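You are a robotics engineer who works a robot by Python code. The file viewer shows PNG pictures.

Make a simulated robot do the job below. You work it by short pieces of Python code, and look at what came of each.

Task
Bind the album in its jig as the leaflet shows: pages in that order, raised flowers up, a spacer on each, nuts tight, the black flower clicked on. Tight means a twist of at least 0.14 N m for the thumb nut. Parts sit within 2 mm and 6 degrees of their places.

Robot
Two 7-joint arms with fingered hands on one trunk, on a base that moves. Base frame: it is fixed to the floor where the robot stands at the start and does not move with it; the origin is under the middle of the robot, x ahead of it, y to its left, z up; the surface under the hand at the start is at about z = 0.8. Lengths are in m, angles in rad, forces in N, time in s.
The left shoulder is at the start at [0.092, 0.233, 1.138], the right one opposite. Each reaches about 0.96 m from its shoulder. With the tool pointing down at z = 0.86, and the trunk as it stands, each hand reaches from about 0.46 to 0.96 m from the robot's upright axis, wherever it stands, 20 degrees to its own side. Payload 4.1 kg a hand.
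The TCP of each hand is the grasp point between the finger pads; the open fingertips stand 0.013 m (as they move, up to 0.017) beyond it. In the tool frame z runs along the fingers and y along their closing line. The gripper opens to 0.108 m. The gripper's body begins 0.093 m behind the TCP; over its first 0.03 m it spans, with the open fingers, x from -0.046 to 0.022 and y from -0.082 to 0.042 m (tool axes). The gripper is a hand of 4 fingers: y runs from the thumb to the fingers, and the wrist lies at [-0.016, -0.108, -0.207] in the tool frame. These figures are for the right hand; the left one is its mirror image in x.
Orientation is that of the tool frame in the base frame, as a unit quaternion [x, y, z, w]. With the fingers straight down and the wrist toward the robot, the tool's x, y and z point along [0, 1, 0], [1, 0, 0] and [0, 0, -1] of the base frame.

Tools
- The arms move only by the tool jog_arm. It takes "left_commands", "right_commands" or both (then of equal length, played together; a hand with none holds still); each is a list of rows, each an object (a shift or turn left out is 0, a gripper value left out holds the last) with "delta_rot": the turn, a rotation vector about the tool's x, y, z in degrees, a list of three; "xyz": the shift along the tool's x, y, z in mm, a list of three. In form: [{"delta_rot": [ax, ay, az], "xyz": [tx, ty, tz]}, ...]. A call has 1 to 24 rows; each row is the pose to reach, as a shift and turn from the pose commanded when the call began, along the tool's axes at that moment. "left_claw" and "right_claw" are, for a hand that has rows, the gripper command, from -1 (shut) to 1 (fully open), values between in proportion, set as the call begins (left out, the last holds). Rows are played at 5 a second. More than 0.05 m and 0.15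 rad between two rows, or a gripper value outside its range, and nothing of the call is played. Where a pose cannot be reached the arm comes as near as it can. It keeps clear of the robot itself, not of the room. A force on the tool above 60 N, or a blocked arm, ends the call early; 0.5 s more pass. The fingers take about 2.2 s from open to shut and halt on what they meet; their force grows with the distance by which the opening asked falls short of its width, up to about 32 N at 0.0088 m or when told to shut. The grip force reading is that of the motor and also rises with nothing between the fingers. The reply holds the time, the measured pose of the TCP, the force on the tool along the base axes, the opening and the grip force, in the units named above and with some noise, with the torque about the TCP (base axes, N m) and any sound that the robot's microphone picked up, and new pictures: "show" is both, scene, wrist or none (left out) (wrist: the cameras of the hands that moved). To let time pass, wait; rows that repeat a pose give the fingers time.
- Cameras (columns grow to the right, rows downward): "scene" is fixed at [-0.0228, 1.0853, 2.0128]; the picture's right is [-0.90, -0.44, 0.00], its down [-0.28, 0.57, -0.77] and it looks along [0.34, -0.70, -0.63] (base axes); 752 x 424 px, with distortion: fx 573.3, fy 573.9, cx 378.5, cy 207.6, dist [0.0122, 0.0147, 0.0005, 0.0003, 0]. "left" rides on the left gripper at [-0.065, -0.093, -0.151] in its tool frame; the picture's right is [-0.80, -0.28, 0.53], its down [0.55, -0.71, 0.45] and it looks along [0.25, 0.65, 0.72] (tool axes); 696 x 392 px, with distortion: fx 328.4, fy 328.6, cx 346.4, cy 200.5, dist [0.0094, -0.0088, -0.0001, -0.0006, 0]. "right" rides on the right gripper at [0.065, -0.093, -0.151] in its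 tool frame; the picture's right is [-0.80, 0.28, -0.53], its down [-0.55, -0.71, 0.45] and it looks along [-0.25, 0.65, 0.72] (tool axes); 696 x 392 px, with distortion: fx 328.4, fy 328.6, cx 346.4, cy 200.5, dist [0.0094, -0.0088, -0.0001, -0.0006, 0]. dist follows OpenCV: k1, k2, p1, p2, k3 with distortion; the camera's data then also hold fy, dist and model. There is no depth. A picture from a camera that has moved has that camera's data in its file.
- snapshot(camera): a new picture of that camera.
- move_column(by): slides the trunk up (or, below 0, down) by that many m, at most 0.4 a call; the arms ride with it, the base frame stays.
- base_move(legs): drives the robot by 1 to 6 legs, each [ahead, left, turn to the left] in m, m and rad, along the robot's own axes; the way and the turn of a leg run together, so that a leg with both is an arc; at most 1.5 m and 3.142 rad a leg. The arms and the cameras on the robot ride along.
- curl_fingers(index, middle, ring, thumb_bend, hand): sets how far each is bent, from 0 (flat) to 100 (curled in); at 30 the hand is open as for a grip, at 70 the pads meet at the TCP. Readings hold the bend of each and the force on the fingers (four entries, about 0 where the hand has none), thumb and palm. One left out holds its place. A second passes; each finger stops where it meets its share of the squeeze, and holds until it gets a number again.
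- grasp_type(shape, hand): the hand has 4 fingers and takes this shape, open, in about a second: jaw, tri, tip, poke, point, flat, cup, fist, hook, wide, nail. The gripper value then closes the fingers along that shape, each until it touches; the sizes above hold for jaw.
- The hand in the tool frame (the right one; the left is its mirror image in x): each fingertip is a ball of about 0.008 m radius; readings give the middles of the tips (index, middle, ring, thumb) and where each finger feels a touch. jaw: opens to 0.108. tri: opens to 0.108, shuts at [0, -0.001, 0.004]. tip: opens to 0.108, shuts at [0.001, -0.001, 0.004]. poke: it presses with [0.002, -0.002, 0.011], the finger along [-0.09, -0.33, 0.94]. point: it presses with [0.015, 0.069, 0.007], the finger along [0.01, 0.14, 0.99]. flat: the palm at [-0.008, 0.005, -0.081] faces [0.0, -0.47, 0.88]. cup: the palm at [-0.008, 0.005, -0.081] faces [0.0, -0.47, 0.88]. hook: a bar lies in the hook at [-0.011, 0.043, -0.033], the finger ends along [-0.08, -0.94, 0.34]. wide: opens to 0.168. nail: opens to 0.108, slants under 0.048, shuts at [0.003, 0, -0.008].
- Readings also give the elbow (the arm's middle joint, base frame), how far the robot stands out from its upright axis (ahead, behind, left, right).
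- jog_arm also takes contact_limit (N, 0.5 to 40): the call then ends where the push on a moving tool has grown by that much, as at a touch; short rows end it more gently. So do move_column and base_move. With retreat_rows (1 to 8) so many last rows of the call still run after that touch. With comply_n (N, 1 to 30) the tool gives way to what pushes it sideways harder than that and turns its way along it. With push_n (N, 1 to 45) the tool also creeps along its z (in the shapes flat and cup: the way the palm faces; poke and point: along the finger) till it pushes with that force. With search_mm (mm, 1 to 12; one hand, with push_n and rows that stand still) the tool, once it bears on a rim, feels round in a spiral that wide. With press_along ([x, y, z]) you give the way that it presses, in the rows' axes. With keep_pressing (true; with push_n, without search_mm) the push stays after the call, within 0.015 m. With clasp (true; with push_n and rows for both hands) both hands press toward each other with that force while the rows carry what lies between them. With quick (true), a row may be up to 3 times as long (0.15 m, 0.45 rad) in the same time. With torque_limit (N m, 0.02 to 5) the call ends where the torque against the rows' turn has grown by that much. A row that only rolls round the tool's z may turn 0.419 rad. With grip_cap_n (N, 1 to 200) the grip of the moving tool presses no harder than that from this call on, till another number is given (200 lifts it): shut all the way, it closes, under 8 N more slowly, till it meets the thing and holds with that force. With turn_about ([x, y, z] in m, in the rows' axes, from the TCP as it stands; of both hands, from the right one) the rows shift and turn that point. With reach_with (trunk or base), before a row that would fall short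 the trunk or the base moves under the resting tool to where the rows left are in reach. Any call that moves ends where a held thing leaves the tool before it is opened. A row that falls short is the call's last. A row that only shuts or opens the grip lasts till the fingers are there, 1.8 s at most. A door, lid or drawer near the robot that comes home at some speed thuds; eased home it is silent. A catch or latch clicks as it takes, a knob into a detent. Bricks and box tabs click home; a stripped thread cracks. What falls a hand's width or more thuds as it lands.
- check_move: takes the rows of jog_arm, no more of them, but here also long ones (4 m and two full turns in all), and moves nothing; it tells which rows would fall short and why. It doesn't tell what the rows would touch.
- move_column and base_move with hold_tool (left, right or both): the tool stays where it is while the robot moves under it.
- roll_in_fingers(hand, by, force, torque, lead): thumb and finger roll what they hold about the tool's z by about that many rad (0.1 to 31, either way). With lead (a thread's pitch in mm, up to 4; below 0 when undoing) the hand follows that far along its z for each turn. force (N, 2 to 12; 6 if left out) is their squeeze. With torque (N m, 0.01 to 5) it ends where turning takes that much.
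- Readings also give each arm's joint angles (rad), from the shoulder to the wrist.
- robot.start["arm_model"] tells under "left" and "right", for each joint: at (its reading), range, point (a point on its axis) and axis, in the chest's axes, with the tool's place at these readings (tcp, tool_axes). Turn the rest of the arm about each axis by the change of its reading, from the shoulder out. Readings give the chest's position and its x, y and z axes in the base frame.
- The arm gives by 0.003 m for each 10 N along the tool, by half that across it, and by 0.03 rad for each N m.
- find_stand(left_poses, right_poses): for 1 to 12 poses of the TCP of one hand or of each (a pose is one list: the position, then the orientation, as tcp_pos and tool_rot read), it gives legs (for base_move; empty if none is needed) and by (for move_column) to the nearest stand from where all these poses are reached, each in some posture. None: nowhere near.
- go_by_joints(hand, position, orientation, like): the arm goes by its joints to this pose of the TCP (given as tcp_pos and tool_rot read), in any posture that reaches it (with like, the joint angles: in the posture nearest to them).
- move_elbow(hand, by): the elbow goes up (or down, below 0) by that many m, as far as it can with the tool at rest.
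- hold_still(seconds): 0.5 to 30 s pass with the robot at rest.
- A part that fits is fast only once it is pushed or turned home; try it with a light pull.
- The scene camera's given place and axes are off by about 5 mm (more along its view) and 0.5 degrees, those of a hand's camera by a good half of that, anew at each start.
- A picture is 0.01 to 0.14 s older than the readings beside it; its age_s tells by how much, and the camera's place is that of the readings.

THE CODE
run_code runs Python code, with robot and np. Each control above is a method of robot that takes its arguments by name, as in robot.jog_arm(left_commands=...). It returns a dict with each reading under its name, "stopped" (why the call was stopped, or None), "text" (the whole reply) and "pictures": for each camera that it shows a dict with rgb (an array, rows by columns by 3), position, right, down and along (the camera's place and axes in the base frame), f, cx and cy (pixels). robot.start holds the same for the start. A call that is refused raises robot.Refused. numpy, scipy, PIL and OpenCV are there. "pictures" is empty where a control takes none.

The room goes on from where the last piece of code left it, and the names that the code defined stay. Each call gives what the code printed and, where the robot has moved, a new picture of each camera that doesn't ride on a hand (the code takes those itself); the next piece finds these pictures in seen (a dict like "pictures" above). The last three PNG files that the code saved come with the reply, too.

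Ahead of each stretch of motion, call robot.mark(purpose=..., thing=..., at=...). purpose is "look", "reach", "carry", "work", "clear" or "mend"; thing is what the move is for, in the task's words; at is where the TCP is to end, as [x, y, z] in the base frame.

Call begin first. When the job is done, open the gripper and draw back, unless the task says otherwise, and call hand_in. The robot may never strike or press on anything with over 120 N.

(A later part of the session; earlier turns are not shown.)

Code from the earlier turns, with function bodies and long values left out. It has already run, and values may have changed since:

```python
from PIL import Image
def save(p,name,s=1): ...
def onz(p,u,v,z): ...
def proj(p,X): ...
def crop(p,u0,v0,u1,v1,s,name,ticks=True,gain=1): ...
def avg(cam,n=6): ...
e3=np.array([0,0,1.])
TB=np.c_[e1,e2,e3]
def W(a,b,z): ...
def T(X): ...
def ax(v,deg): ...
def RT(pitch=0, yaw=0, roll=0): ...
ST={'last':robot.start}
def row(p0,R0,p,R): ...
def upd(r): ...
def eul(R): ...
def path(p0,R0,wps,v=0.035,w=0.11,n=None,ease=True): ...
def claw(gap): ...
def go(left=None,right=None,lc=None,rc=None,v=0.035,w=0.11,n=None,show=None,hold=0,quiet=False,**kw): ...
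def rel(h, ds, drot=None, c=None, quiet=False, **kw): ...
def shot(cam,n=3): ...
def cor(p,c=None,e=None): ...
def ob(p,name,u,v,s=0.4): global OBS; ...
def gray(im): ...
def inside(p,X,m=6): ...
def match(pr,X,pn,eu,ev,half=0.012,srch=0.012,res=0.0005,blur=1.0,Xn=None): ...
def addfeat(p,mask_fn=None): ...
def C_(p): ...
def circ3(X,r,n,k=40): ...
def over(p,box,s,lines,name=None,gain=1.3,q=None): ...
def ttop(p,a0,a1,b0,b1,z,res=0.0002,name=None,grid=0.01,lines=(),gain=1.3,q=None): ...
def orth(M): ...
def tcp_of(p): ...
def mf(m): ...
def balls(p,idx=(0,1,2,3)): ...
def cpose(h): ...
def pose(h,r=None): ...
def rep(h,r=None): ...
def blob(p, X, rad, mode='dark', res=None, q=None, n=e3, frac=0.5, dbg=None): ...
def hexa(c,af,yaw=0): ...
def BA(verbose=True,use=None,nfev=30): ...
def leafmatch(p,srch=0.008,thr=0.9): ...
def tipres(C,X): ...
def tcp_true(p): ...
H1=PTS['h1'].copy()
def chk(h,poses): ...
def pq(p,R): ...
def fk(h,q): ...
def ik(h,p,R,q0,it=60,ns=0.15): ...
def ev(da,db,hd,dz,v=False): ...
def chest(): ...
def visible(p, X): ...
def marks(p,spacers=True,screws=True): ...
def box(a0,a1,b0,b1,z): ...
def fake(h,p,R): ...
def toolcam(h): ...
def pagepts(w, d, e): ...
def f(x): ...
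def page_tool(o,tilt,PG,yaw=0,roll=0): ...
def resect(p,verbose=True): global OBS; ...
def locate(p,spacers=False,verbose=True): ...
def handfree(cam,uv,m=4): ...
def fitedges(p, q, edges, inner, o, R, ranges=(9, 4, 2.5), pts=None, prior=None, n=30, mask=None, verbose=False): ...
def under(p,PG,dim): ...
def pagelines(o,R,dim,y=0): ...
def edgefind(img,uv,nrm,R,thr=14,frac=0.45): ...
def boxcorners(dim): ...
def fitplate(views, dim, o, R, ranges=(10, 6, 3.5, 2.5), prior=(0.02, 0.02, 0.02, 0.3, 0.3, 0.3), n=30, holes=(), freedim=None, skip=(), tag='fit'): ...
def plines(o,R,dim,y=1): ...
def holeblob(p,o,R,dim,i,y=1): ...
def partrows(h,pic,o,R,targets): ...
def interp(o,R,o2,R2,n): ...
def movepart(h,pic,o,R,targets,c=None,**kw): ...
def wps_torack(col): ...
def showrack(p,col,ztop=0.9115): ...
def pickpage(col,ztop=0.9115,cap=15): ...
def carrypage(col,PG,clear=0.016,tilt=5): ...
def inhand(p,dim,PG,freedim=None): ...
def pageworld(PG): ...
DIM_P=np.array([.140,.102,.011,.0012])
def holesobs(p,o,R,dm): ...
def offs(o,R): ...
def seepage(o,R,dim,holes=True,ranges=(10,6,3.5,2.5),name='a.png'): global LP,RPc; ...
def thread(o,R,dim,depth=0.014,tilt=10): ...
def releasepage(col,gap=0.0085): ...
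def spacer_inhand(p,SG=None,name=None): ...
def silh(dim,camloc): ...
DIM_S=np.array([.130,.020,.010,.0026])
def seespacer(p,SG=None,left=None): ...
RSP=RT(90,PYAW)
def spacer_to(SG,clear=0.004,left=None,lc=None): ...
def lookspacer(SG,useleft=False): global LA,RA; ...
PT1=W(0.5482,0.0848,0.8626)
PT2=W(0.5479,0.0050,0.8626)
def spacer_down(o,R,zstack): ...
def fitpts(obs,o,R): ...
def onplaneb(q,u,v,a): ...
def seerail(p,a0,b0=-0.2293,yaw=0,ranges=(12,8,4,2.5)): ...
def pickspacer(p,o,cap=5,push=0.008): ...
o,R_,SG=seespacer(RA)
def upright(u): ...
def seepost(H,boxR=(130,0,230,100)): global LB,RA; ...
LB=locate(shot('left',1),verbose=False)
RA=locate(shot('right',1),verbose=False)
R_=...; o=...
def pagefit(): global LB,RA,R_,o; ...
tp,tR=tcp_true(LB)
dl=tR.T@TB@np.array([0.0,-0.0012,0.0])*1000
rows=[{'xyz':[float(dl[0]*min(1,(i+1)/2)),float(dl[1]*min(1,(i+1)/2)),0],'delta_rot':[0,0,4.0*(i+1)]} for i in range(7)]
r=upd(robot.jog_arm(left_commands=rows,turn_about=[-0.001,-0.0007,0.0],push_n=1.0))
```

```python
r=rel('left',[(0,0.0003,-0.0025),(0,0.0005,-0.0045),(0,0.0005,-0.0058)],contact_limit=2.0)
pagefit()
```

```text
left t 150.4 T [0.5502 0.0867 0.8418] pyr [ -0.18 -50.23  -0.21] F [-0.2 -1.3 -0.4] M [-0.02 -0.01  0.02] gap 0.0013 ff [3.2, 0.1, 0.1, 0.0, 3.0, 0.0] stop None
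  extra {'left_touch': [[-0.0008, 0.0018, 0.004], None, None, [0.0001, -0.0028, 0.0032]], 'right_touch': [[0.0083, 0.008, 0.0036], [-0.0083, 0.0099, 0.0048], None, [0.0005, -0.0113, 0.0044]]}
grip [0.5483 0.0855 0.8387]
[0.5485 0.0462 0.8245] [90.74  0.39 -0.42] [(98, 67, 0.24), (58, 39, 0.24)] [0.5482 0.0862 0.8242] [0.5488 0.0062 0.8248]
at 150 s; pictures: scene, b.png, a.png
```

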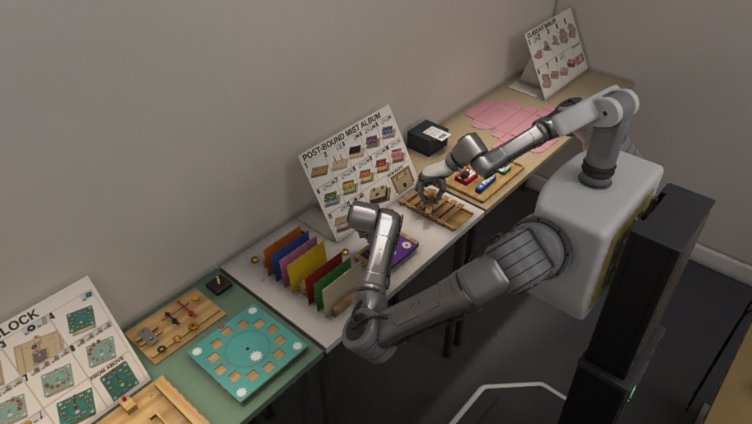

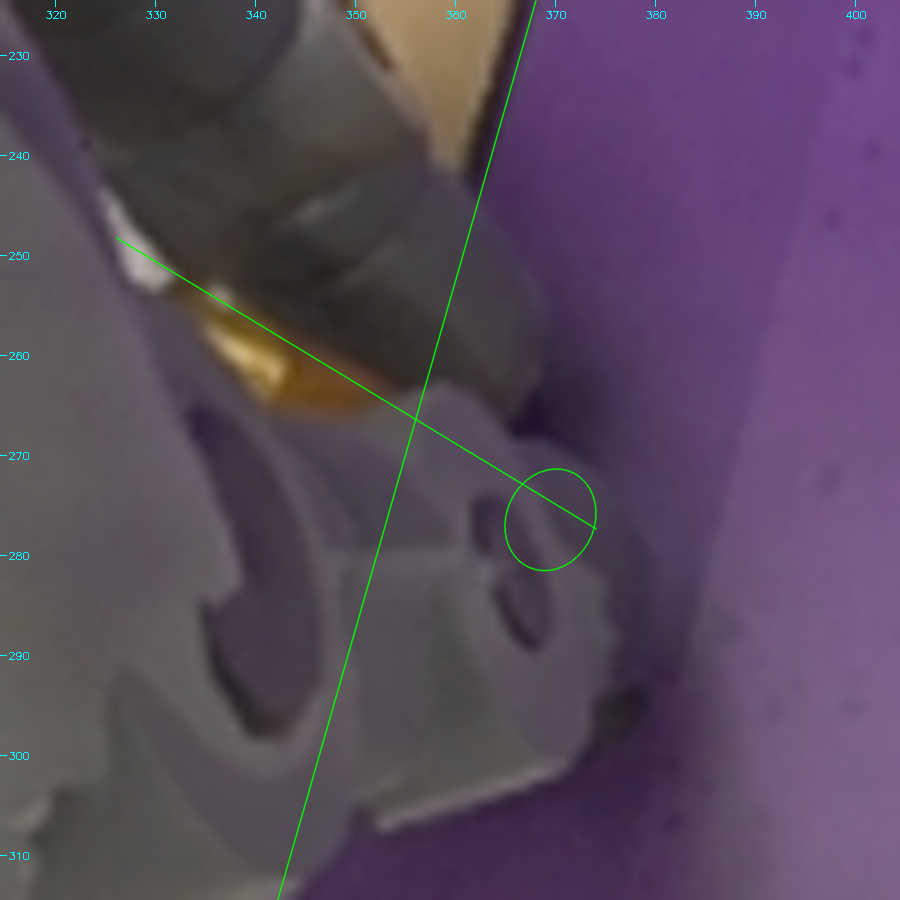

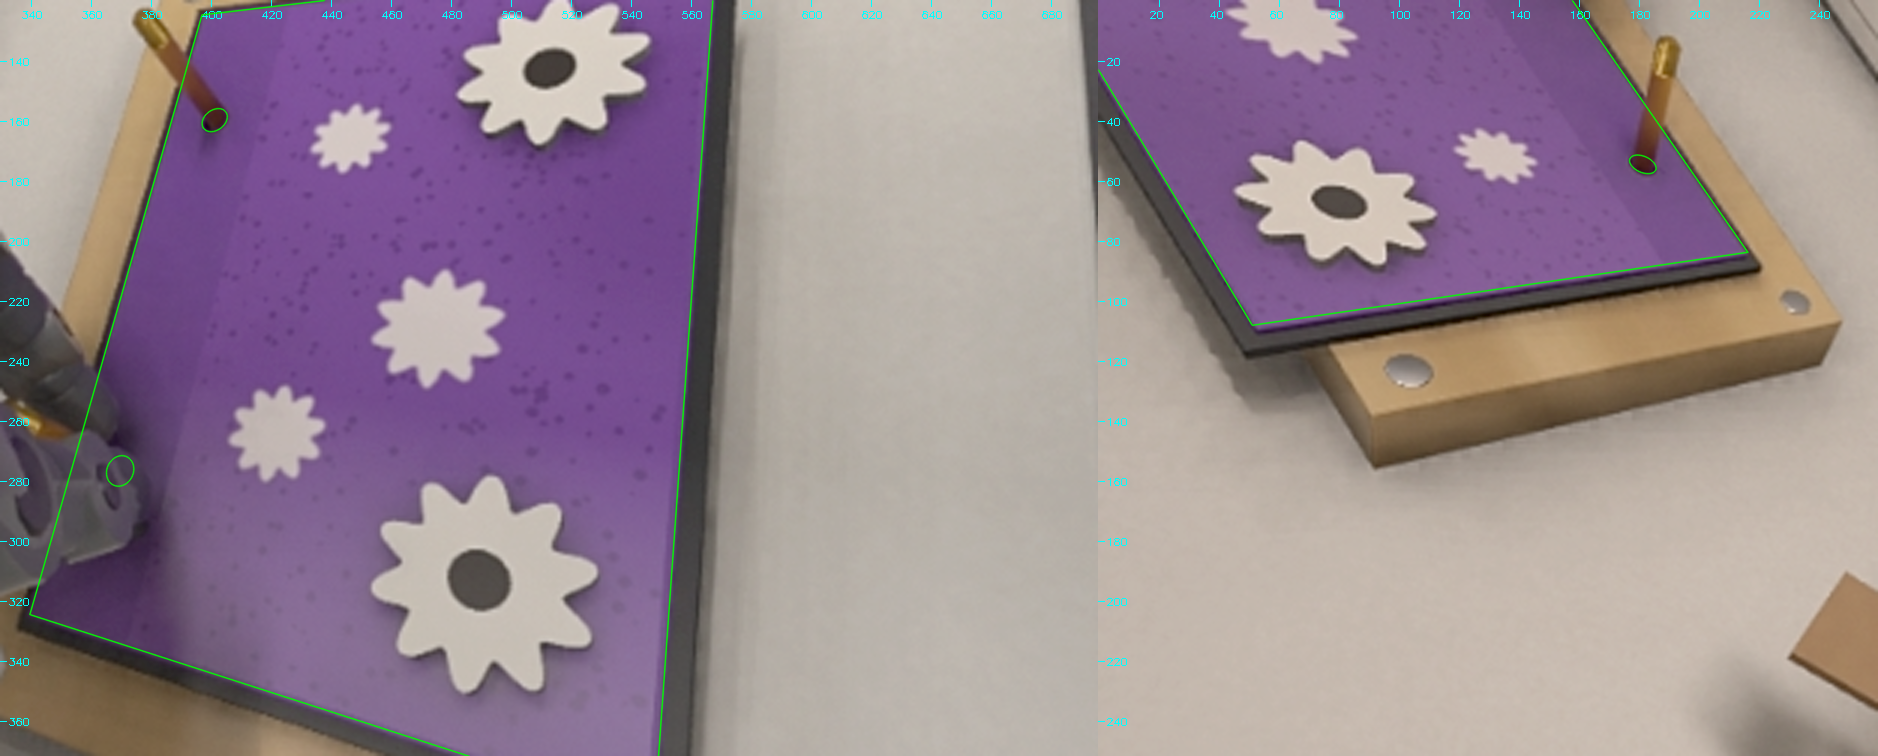

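```python
robot.mark(purpose='clear',thing='left post',at=list(W(0.56,0.255,0.975)))
r=rel('left',[(0,0,0),(0,0,0),(0,0,0.004),(0,0,0.018),(0,0.001,0.036),(0,0.008,0.056)],c=claw(0.022))
LB=locate(shot('left'),verbose=True);RA=locate(shot('right'),verbose=True)
o,R_,dm,st=fitplate([(LB,C_(LB),None),(RA,C_(RA),None)],DIM_P,o,R_,ranges=(6,3.5,2.5),prior=(.01,.01,.01,.2,.2,.2))
print(T(o).round(4),eul(R_),st)
posts=[(circ3(PT1,.0015,e3),(255,0,0)),(circ3(PT2,.0015,e3),(255,0,0))]
print(proj(C_(LB),[PT1,PT2]))
over(LB,(360,140,480,320),5,posts,'a.png'); over(RA,(150,0,230,80),10,posts,'b.png')
o_,Rs_,SG=seespacer(RA,SG)
```

```text
left t 153.3 T [0.5498 0.0936 0.8971] pyr [ -0.08 -50.73  -0.08] F [ 0.2  0.3 -0.1] M [ 0.01  0.05 -0.02] gap 0.02 ff [0.0, 0.0, 0.0, 0.1, 0.0, 0.1] stop None
  extra {'right_touch': [[0.0087, 0.008, 0.0036], [-0.0092, 0.0095, 0.004], None, [-0.0003, -0.0097, 0.0033]]}
resect left 23 rms 0.15 [-0.1 -1.4 -0. ] [ 0.03 -0.01  0.02]
resect right 21 rms 0.17 [0.7 0.4 0.6] [-0.05  0.03 -0.04]
[0.5486 0.0463 0.8232] [90.11  0.3  -0.56] [(114, 107, 0.16), (59, 39, 0.18)]
[[386.27924278 272.0635954 ]
 [414.3297514  163.86109869]]
spacer in hand [-0.8 -1.2  6. ] [ 1.16  0.57 -0.22] [(104, 104, 0.05)] 1 | world [88.8  28.82 -0.3 ] R [   3.3 -225.9   -0.3] L [ -35.5 -235.6   -0.7]
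at 153 s; pictures: scene, a.png, b.png
```

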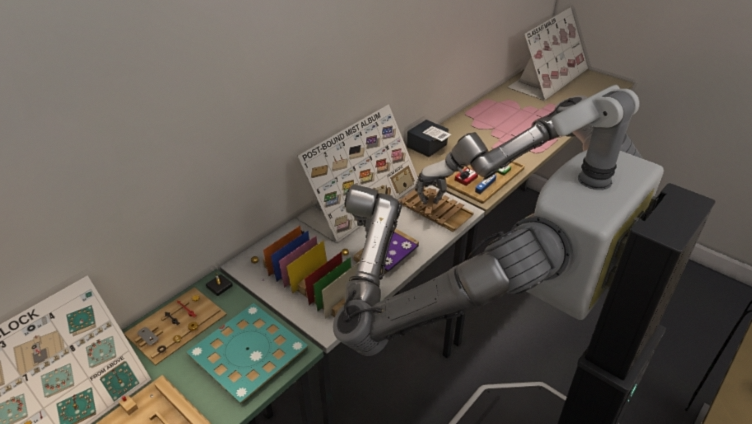

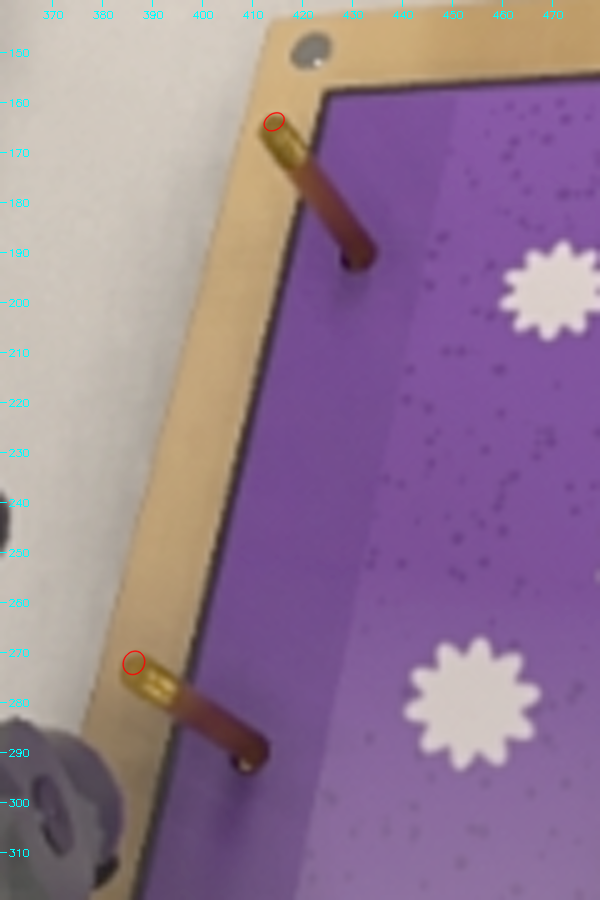

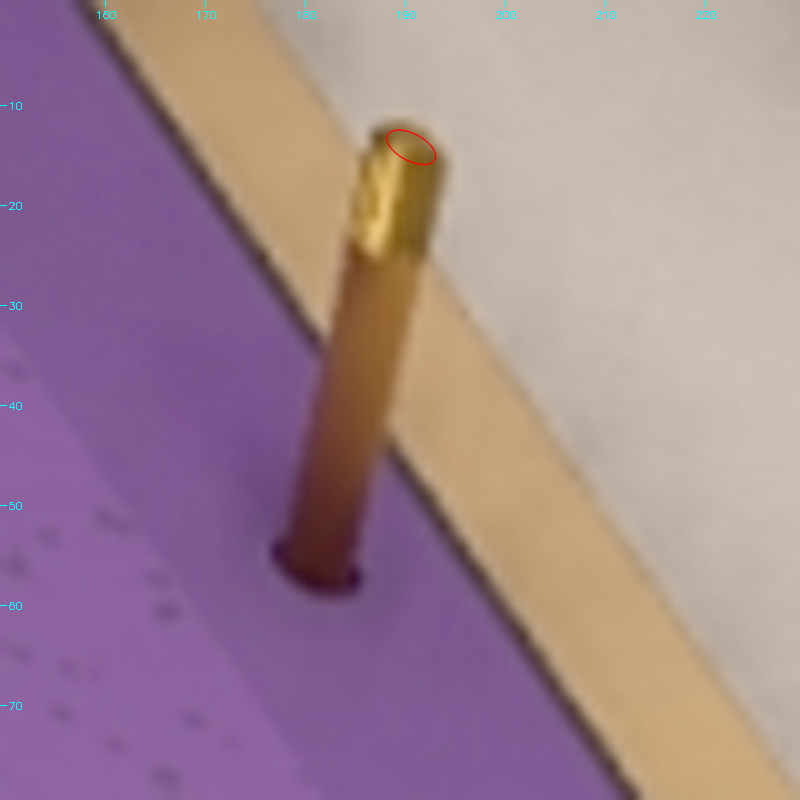

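```python
print(eul(RSP))
PT2=PT2+W(-0.0001,0.0003,0); PM=(PT1+PT2)/2
r=spacer_to(SG,0.004,left=[(W(0.553,0.16,0.955),RT(0,-40)),(W(0.57,0.26,0.98),RT(0,-25))])
o,R_,SG=lookspacer(SG,False)
LA=locate(shot('left')); 
over(LA,(496,60,696,240),5,plines(o,R_,DIM_S)+posts,'b.png'); print(proj(C_(LA),[PT1,PT2]))
```

```text
[90.  -0.2  0. ]
left t 156.4 T [0.5686 0.2587 0.9829] pyr [  0.3  -24.73   0.21] F [-0.8 -0.2  0.6] M [0.01 0.01 0.  ] gap 0.02 ff [0.0, 0.0, 0.0, 0.0, 0.0, 0.0] stop None
  extra {'right_touch': [[0.0095, 0.009, 0.0037], [-0.0092, 0.0097, 0.0048], None, [0.0002, -0.0099, 0.0044]]}
right t 156.4 T [0.5467 0.0475 0.8714] pyr [ 1.26 -0.72  0.37] F [0.2 1.1 0.5] M [ 0.02  0.01 -0.01] gap 0.0144 ff [2.5, 2.7, 0.0, 0.0, 5.3, 0.1] stop None
  extra {'right_touch': [[0.0095, 0.009, 0.0037], [-0.0092, 0.0097, 0.0048], None, [0.0002, -0.0099, 0.0044]]}
resect right 14 rms 0.12 [ 2.  -1.   1.2] [ 0.   -0.01  0.01]
spacer in hand [-0.6 -1.5  6. ] [1.7  0.75 1.22] [(98, 97, 0.06)] 1 | world [8.957e+01 3.000e-02 1.580e+00] R [-0.5  0.7  2.8] L [-0.9  1.2  5. ]
resect left 19 rms 0.09 [-0.  -1.3 -1.4] [-0.03 -0.06  0.04]
[[579.91545711 152.21541616]
 [637.23693442  74.38397644]]
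at 156 s; pictures: scene, a.png, b.png
```

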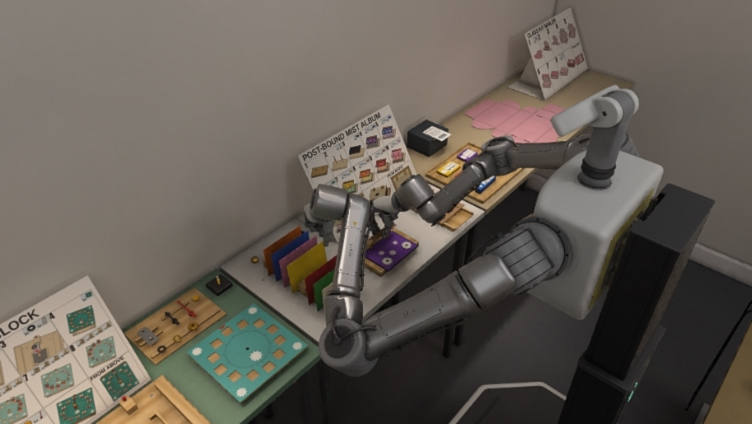

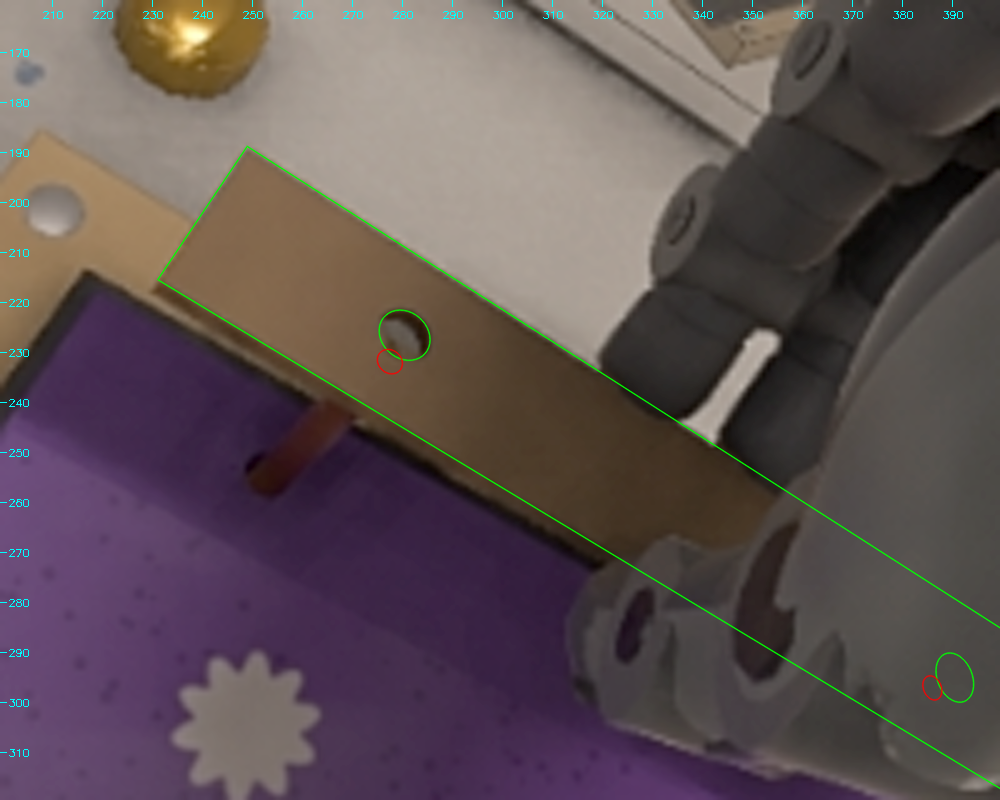

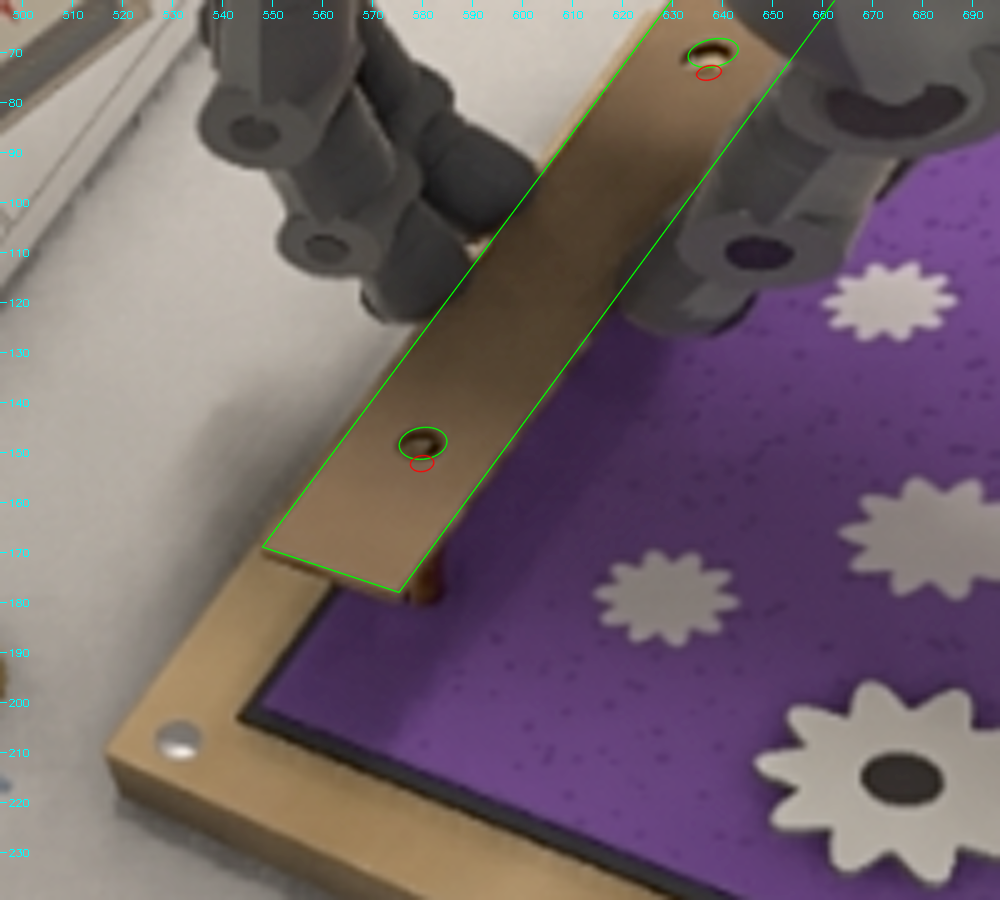

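```python
o,R_,SG=seespacer(RA,SG,LA)
robot.mark(purpose='carry',thing='spacer',at=list(pose('right')[0]-e3*0.008))
def spacer_on(o,R,depth=0.004):
    tg=[(PM+e3*min(0.0022,o[2]-PM[2]),RSP),(PM+e3*0.0005,RSP),(PM-e3*0.0018,RSP),(PM-e3*depth,RSP)]
    return movepart('right',RA,o,R,tg,contact_limit=2)
r=spacer_on(o,R_)
o,R_,SG=lookspacer(SG,False); LA=locate(shot('left'),verbose=False)
over(LA,(496,60,696,240),5,plines(o,R_,DIM_S)+posts,'b.png')
```

```text
spacer in hand [-0.6 -1.2  6. ] [1.28 0.85 0.85] [(97, 97, 0.08), (150, 116, 0.14)] 1 | world [89.99  0.13  1.2 ] R [-0.1  0.7  3. ] L [-0.7  1.1  4.7]
right t 157.7 T [0.5492 0.0458 0.866 ] pyr [ 1.01 -1.12 -1.05] F [ 0.5 -0.2 -0.2] M [-0.   -0.02  0.  ] gap 0.0153 ff [2.4, 3.1, 0.0, 0.0, 5.3, 0.0] stop None
  extra {'right_touch': [[0.0091, 0.0091, 0.0046], [-0.0091, 0.0101, 0.0034], None, [-0.0002, -0.0101, 0.0033]]}
resect right 16 rms 0.12 [ 1.2 -0.8 -0.1] [ 0.02  0.01 -0.16]
spacer in hand [-0.6 -1.6  5.8] [1.24 0.95 0.19] [(94, 93, 0.08)] 1 | world [89.78 -0.29 -0.76] R [ 0.8 -0.9 -2.1] L [ 0.8 -0.4 -3.1]
at 158 s; pictures: scene, a.png, b.png
```

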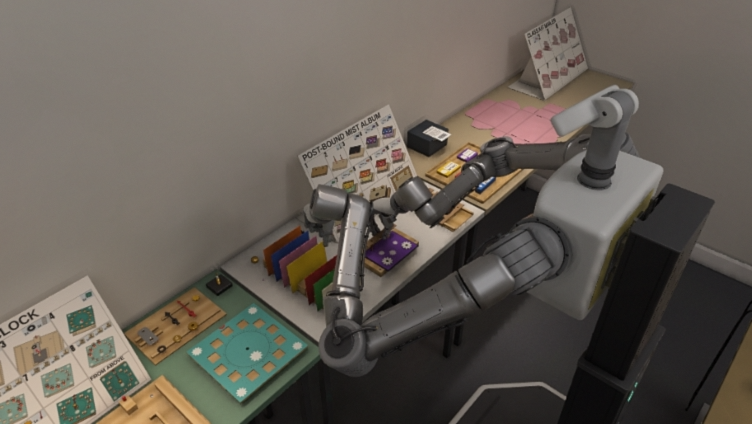

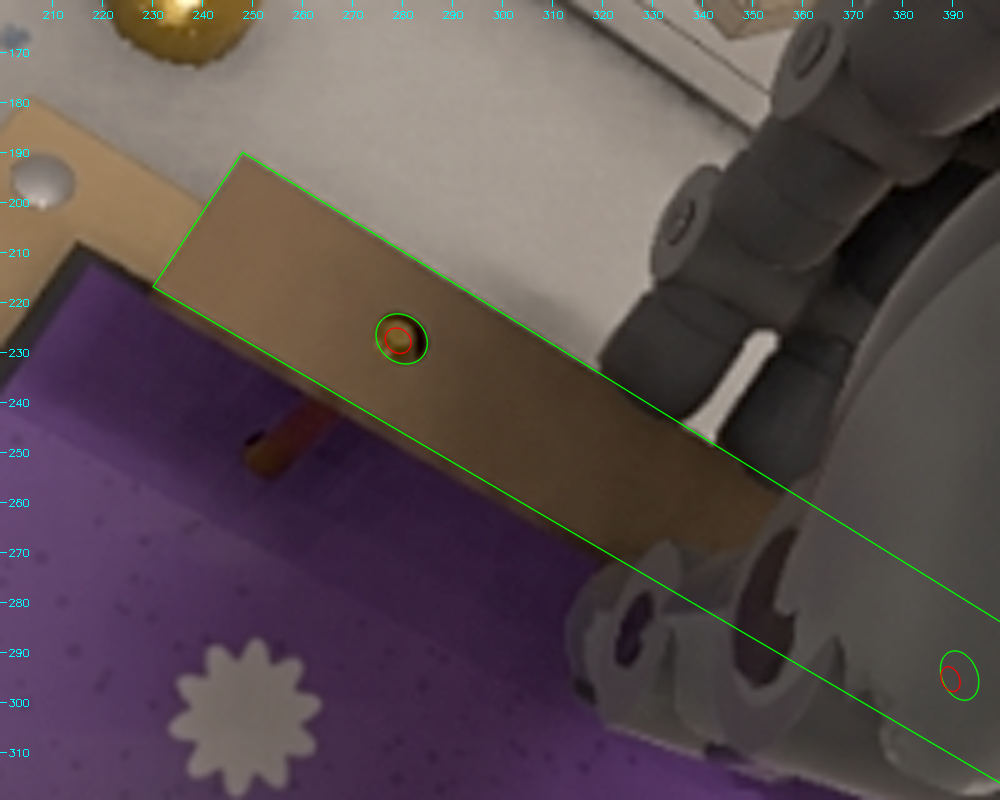

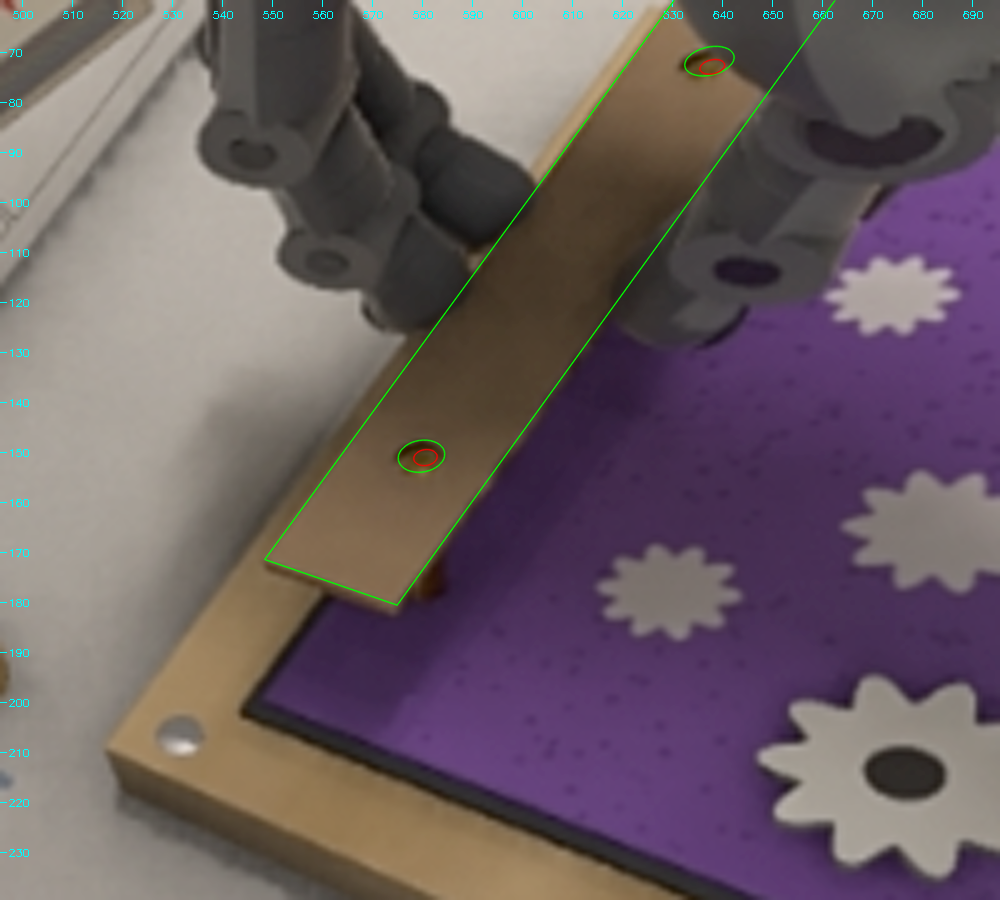

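```python
r=rel('right',[(-0.0007,0.0006,-0.0012),(-0.0007,0.0006,-0.0024)],contact_limit=2)
r=rel('right',[(0,0,0)]*3,c=claw(0.026))
RA=locate(shot('right'),verbose=False); LA=locate(shot('left'),verbose=False)
zst=0.8236
sp=plines(PM*[1,1,0]+e3*(zst+0.0013),RSP,DIM_S)
over(RA,(180,160,400,340),5,sp+posts,'a.png'); over(LA,(496,60,696,240),5,sp+posts,'b.png')
```

```text
right t 158.6 T [0.5479 0.045  0.8614] pyr [ 1.1  -1.21 -1.08] F [0.7 1.  0.8] M [-0.   -0.02 -0.01] gap 0.0156 ff [2.5, 2.9, 0.0, 0.0, 5.5, 0.1] stop None
  extra {'right_touch': [[0.009, 0.0091, 0.0039], [-0.0086, 0.0098, 0.0043], None, [0.0004, -0.0114, 0.0031]]}
right t 160.1 T [0.548  0.0449 0.8615] pyr [ 1.1  -1.22 -1.09] F [ 0.1 -0.1 -0.2] M [ 0.02 -0.    0.02] gap 0.0246 ff [0.0, 0.0, 0.0, 0.0, 0.1, 0.0] stop None
at 160 s; pictures: scene, a.png, b.png
```

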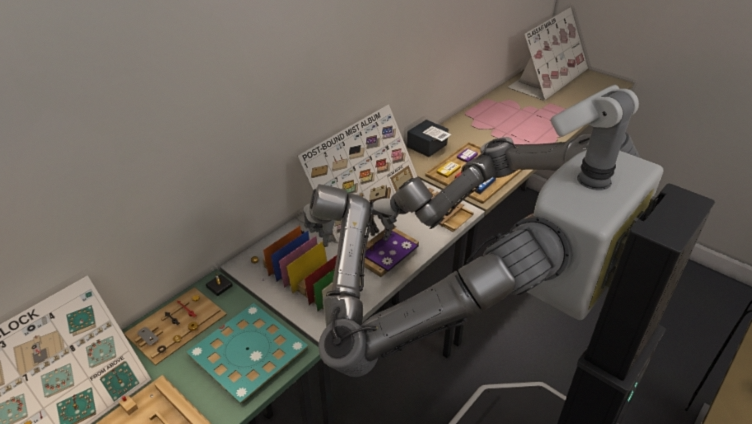

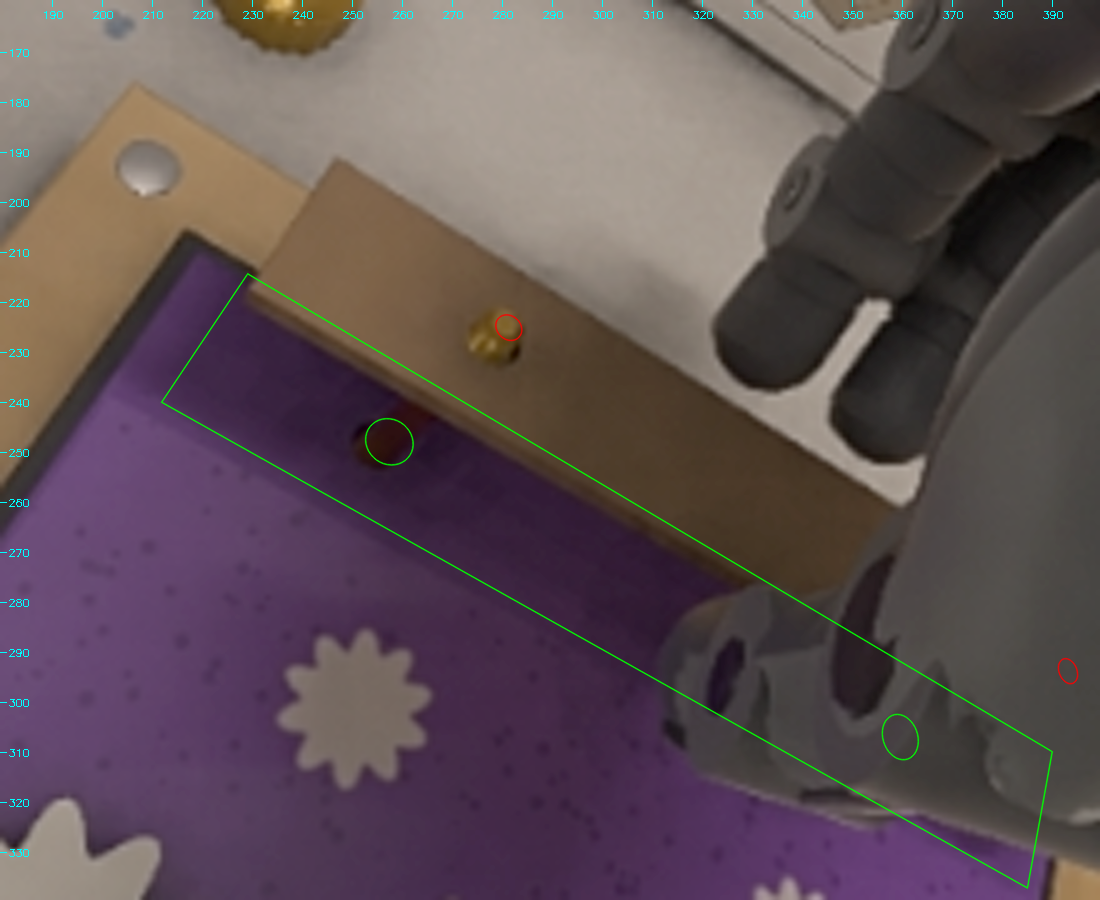

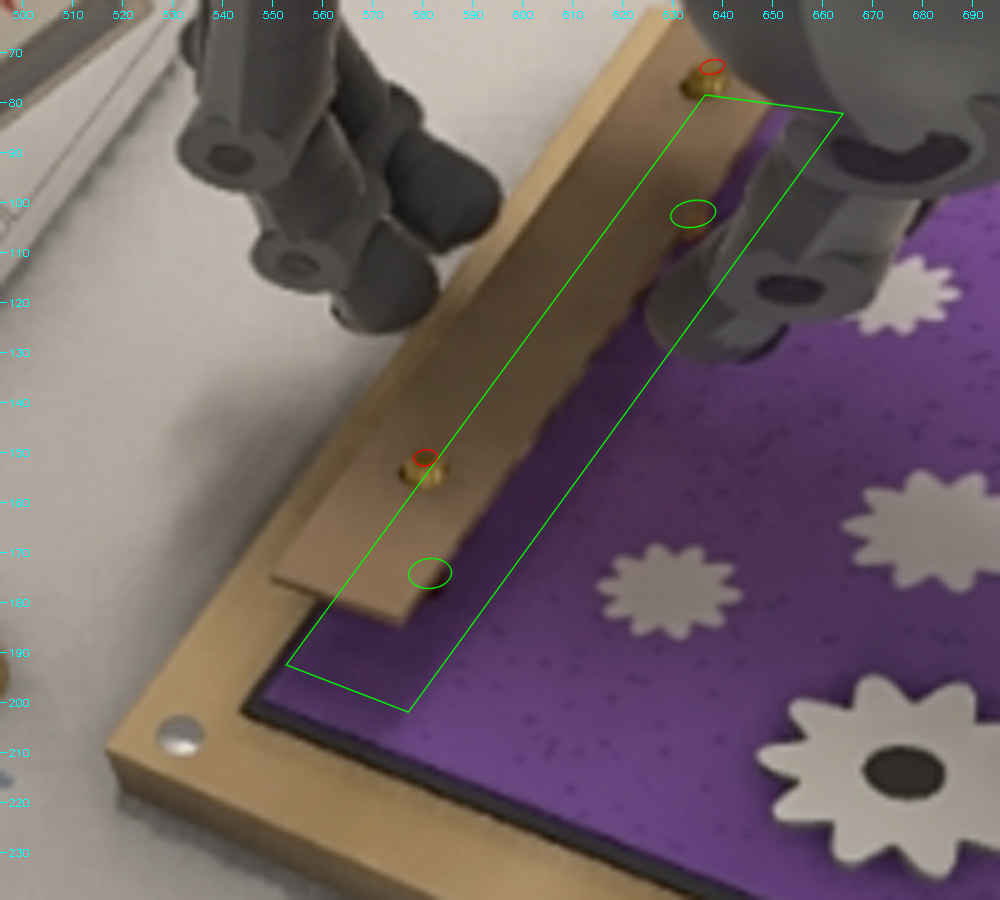

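```python
def fitsp(o0=None,R0_=None):
    v=[(RA,C_(RA),None),(LA,C_(LA),None)]
    o,R,dm,st=fitplate(v,DIM_S,PM-e3*0.006 if o0 is None else o0,RSP if R0_ is None else R0_,ranges=(5,3.5,2.5,2.5),prior=(.005,.005,.005,.1,.1,.1),n=60)
    print(eul(R),offs(o,R),st); return o,R
o,R_=fitsp()
def axl(P): return [(circ3(P,.0015,e3),(255,0,0)),(circ3(P-e3*0.0075,.0025,e3),(0,128,255))]
a=over(RA,(262,210,302,250),20,plines(o,R_,DIM_S)+axl(PT1)); b=over(LA,(560,135,600,175),20,plines(o,R_,DIM_S)+axl(PT1)); c=over(LA,(617,57,657,97),20,plines(o,R_,DIM_S)+axl(PT2))
Image.fromarray(np.hstack([a,b,c])).save('a.png')
a=crop(RA,262,210,302,250,20,None,gain=1.5); b=crop(LA,560,135,600,175,20,None,gain=1.5); c=crop(LA,617,57,657,97,20,None,gain=1.5)
Image.fromarray(np.hstack([a,b,c])).save('b.png')
```

```text
[ 8.827e+01 -4.000e-02 -5.400e-01] R [ 0.6 -0.7 -6.1] L [ 0.3 -0.2 -6.8] [(100, 98, 0.12), (143, 130, 0.14)]
at 160 s; pictures: none, as the robot has not moved
```

```python
a=over(RA,(266,214,296,244),20,plines(o,R_,DIM_S)+axl(PT1)); b=over(LA,(565,139,595,169),20,plines(o,R_,DIM_S)+axl(PT1)); c=over(LA,(622,61,652,91),20,plines(o,R_,DIM_S)+axl(PT2))
a2=crop(RA,266,214,296,244,20,None,gain=1.5); b2=crop(LA,565,139,595,169,20,None,gain=1.5); c2=crop(LA,622,61,652,91,20,None,gain=1.5)
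Image.fromarray(np.vstack([np.hstack([a,b,c]),np.hstack([a2,b2,c2])])).save('c.png')
```

```text
at 160 s; pictures: c.png
```

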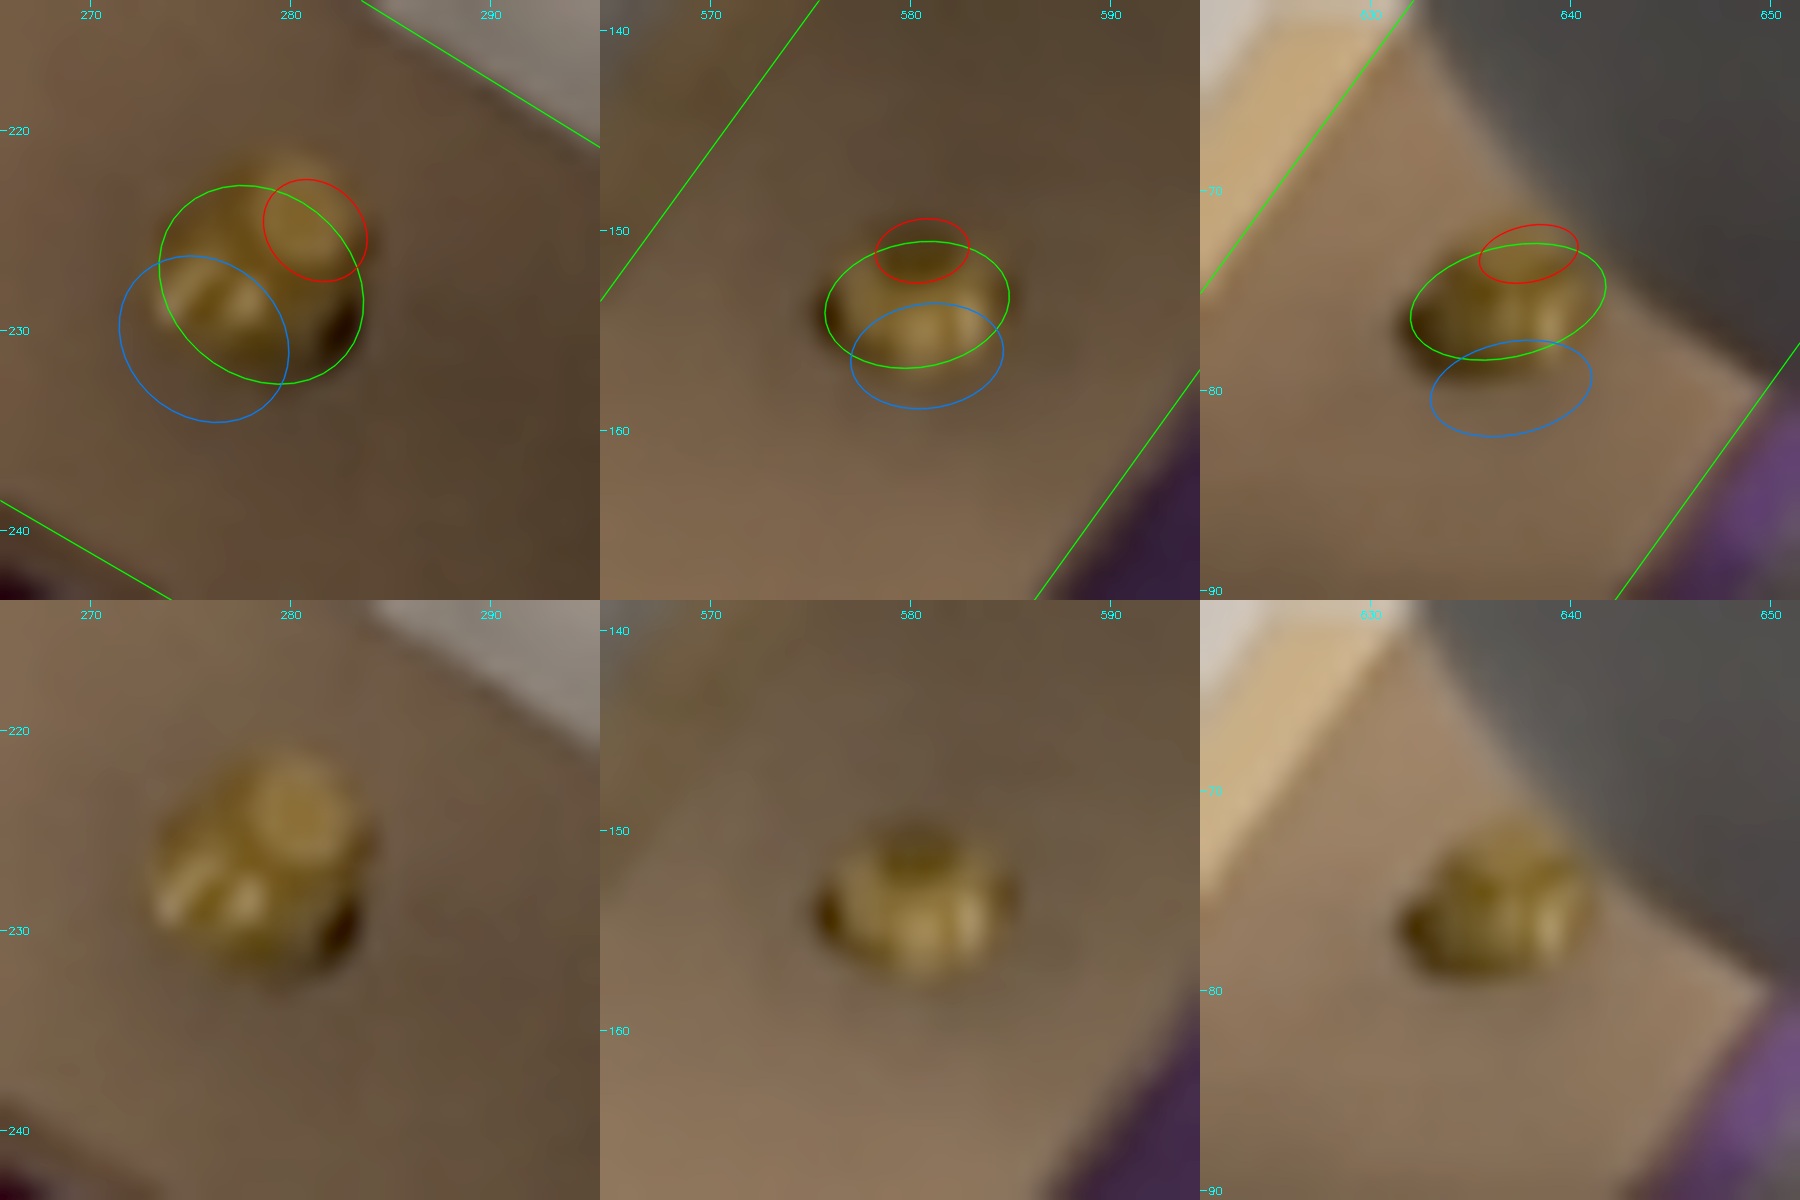

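```python
ft=np.array(ST['last']['right_fingertips']); tp,tR=tcp_true(RA); print(T(tp).round(4), ft)
edge=T(o)[0]+0.010; fa=T(tp+tR@ft[:2].mean(0))[0]-0.006; print('free',fa-edge)
da=-(fa-edge)-0.0012
robot.mark(purpose='work',thing='spacer',at=list(tp+W(da,0.003,0)))
r=rel('right',[(da*0.5,0.0008,-0.0003),(da*0.8,0.002,-0.0006),(da,0.003,-0.001)])
RA=locate(shot('right'),verbose=False); LA=locate(shot('left'),verbose=False)
over(RA,(180,160,400,340),5,sp+posts,'a.png'); over(LA,(496,60,696,240),5,sp+posts,'b.png'); print(T(tcp_true(RA)[0]).round(4))
```

```text
[0.5502 0.0449 0.8627] [[ 0.0085  0.0203  0.0044]
 [-0.0086  0.0208  0.0049]
 [-0.0276 -0.0067 -0.0609]
 [-0.001  -0.0212  0.0024]]
free 0.006307404750695578
right t 161.0 T [0.5399 0.0486 0.8609] pyr [ 1.07 -1.23 -1.08] F [ 0.8 -0.6  0.3] M [ 0.   -0.01  0.  ] gap 0.0247 ff [0.0, 0.1, 0.0, 0.0, 0.0, 0.0] stop None
[0.5416 0.0476 0.8618]
at 161 s; pictures: scene, a.png, b.png
```

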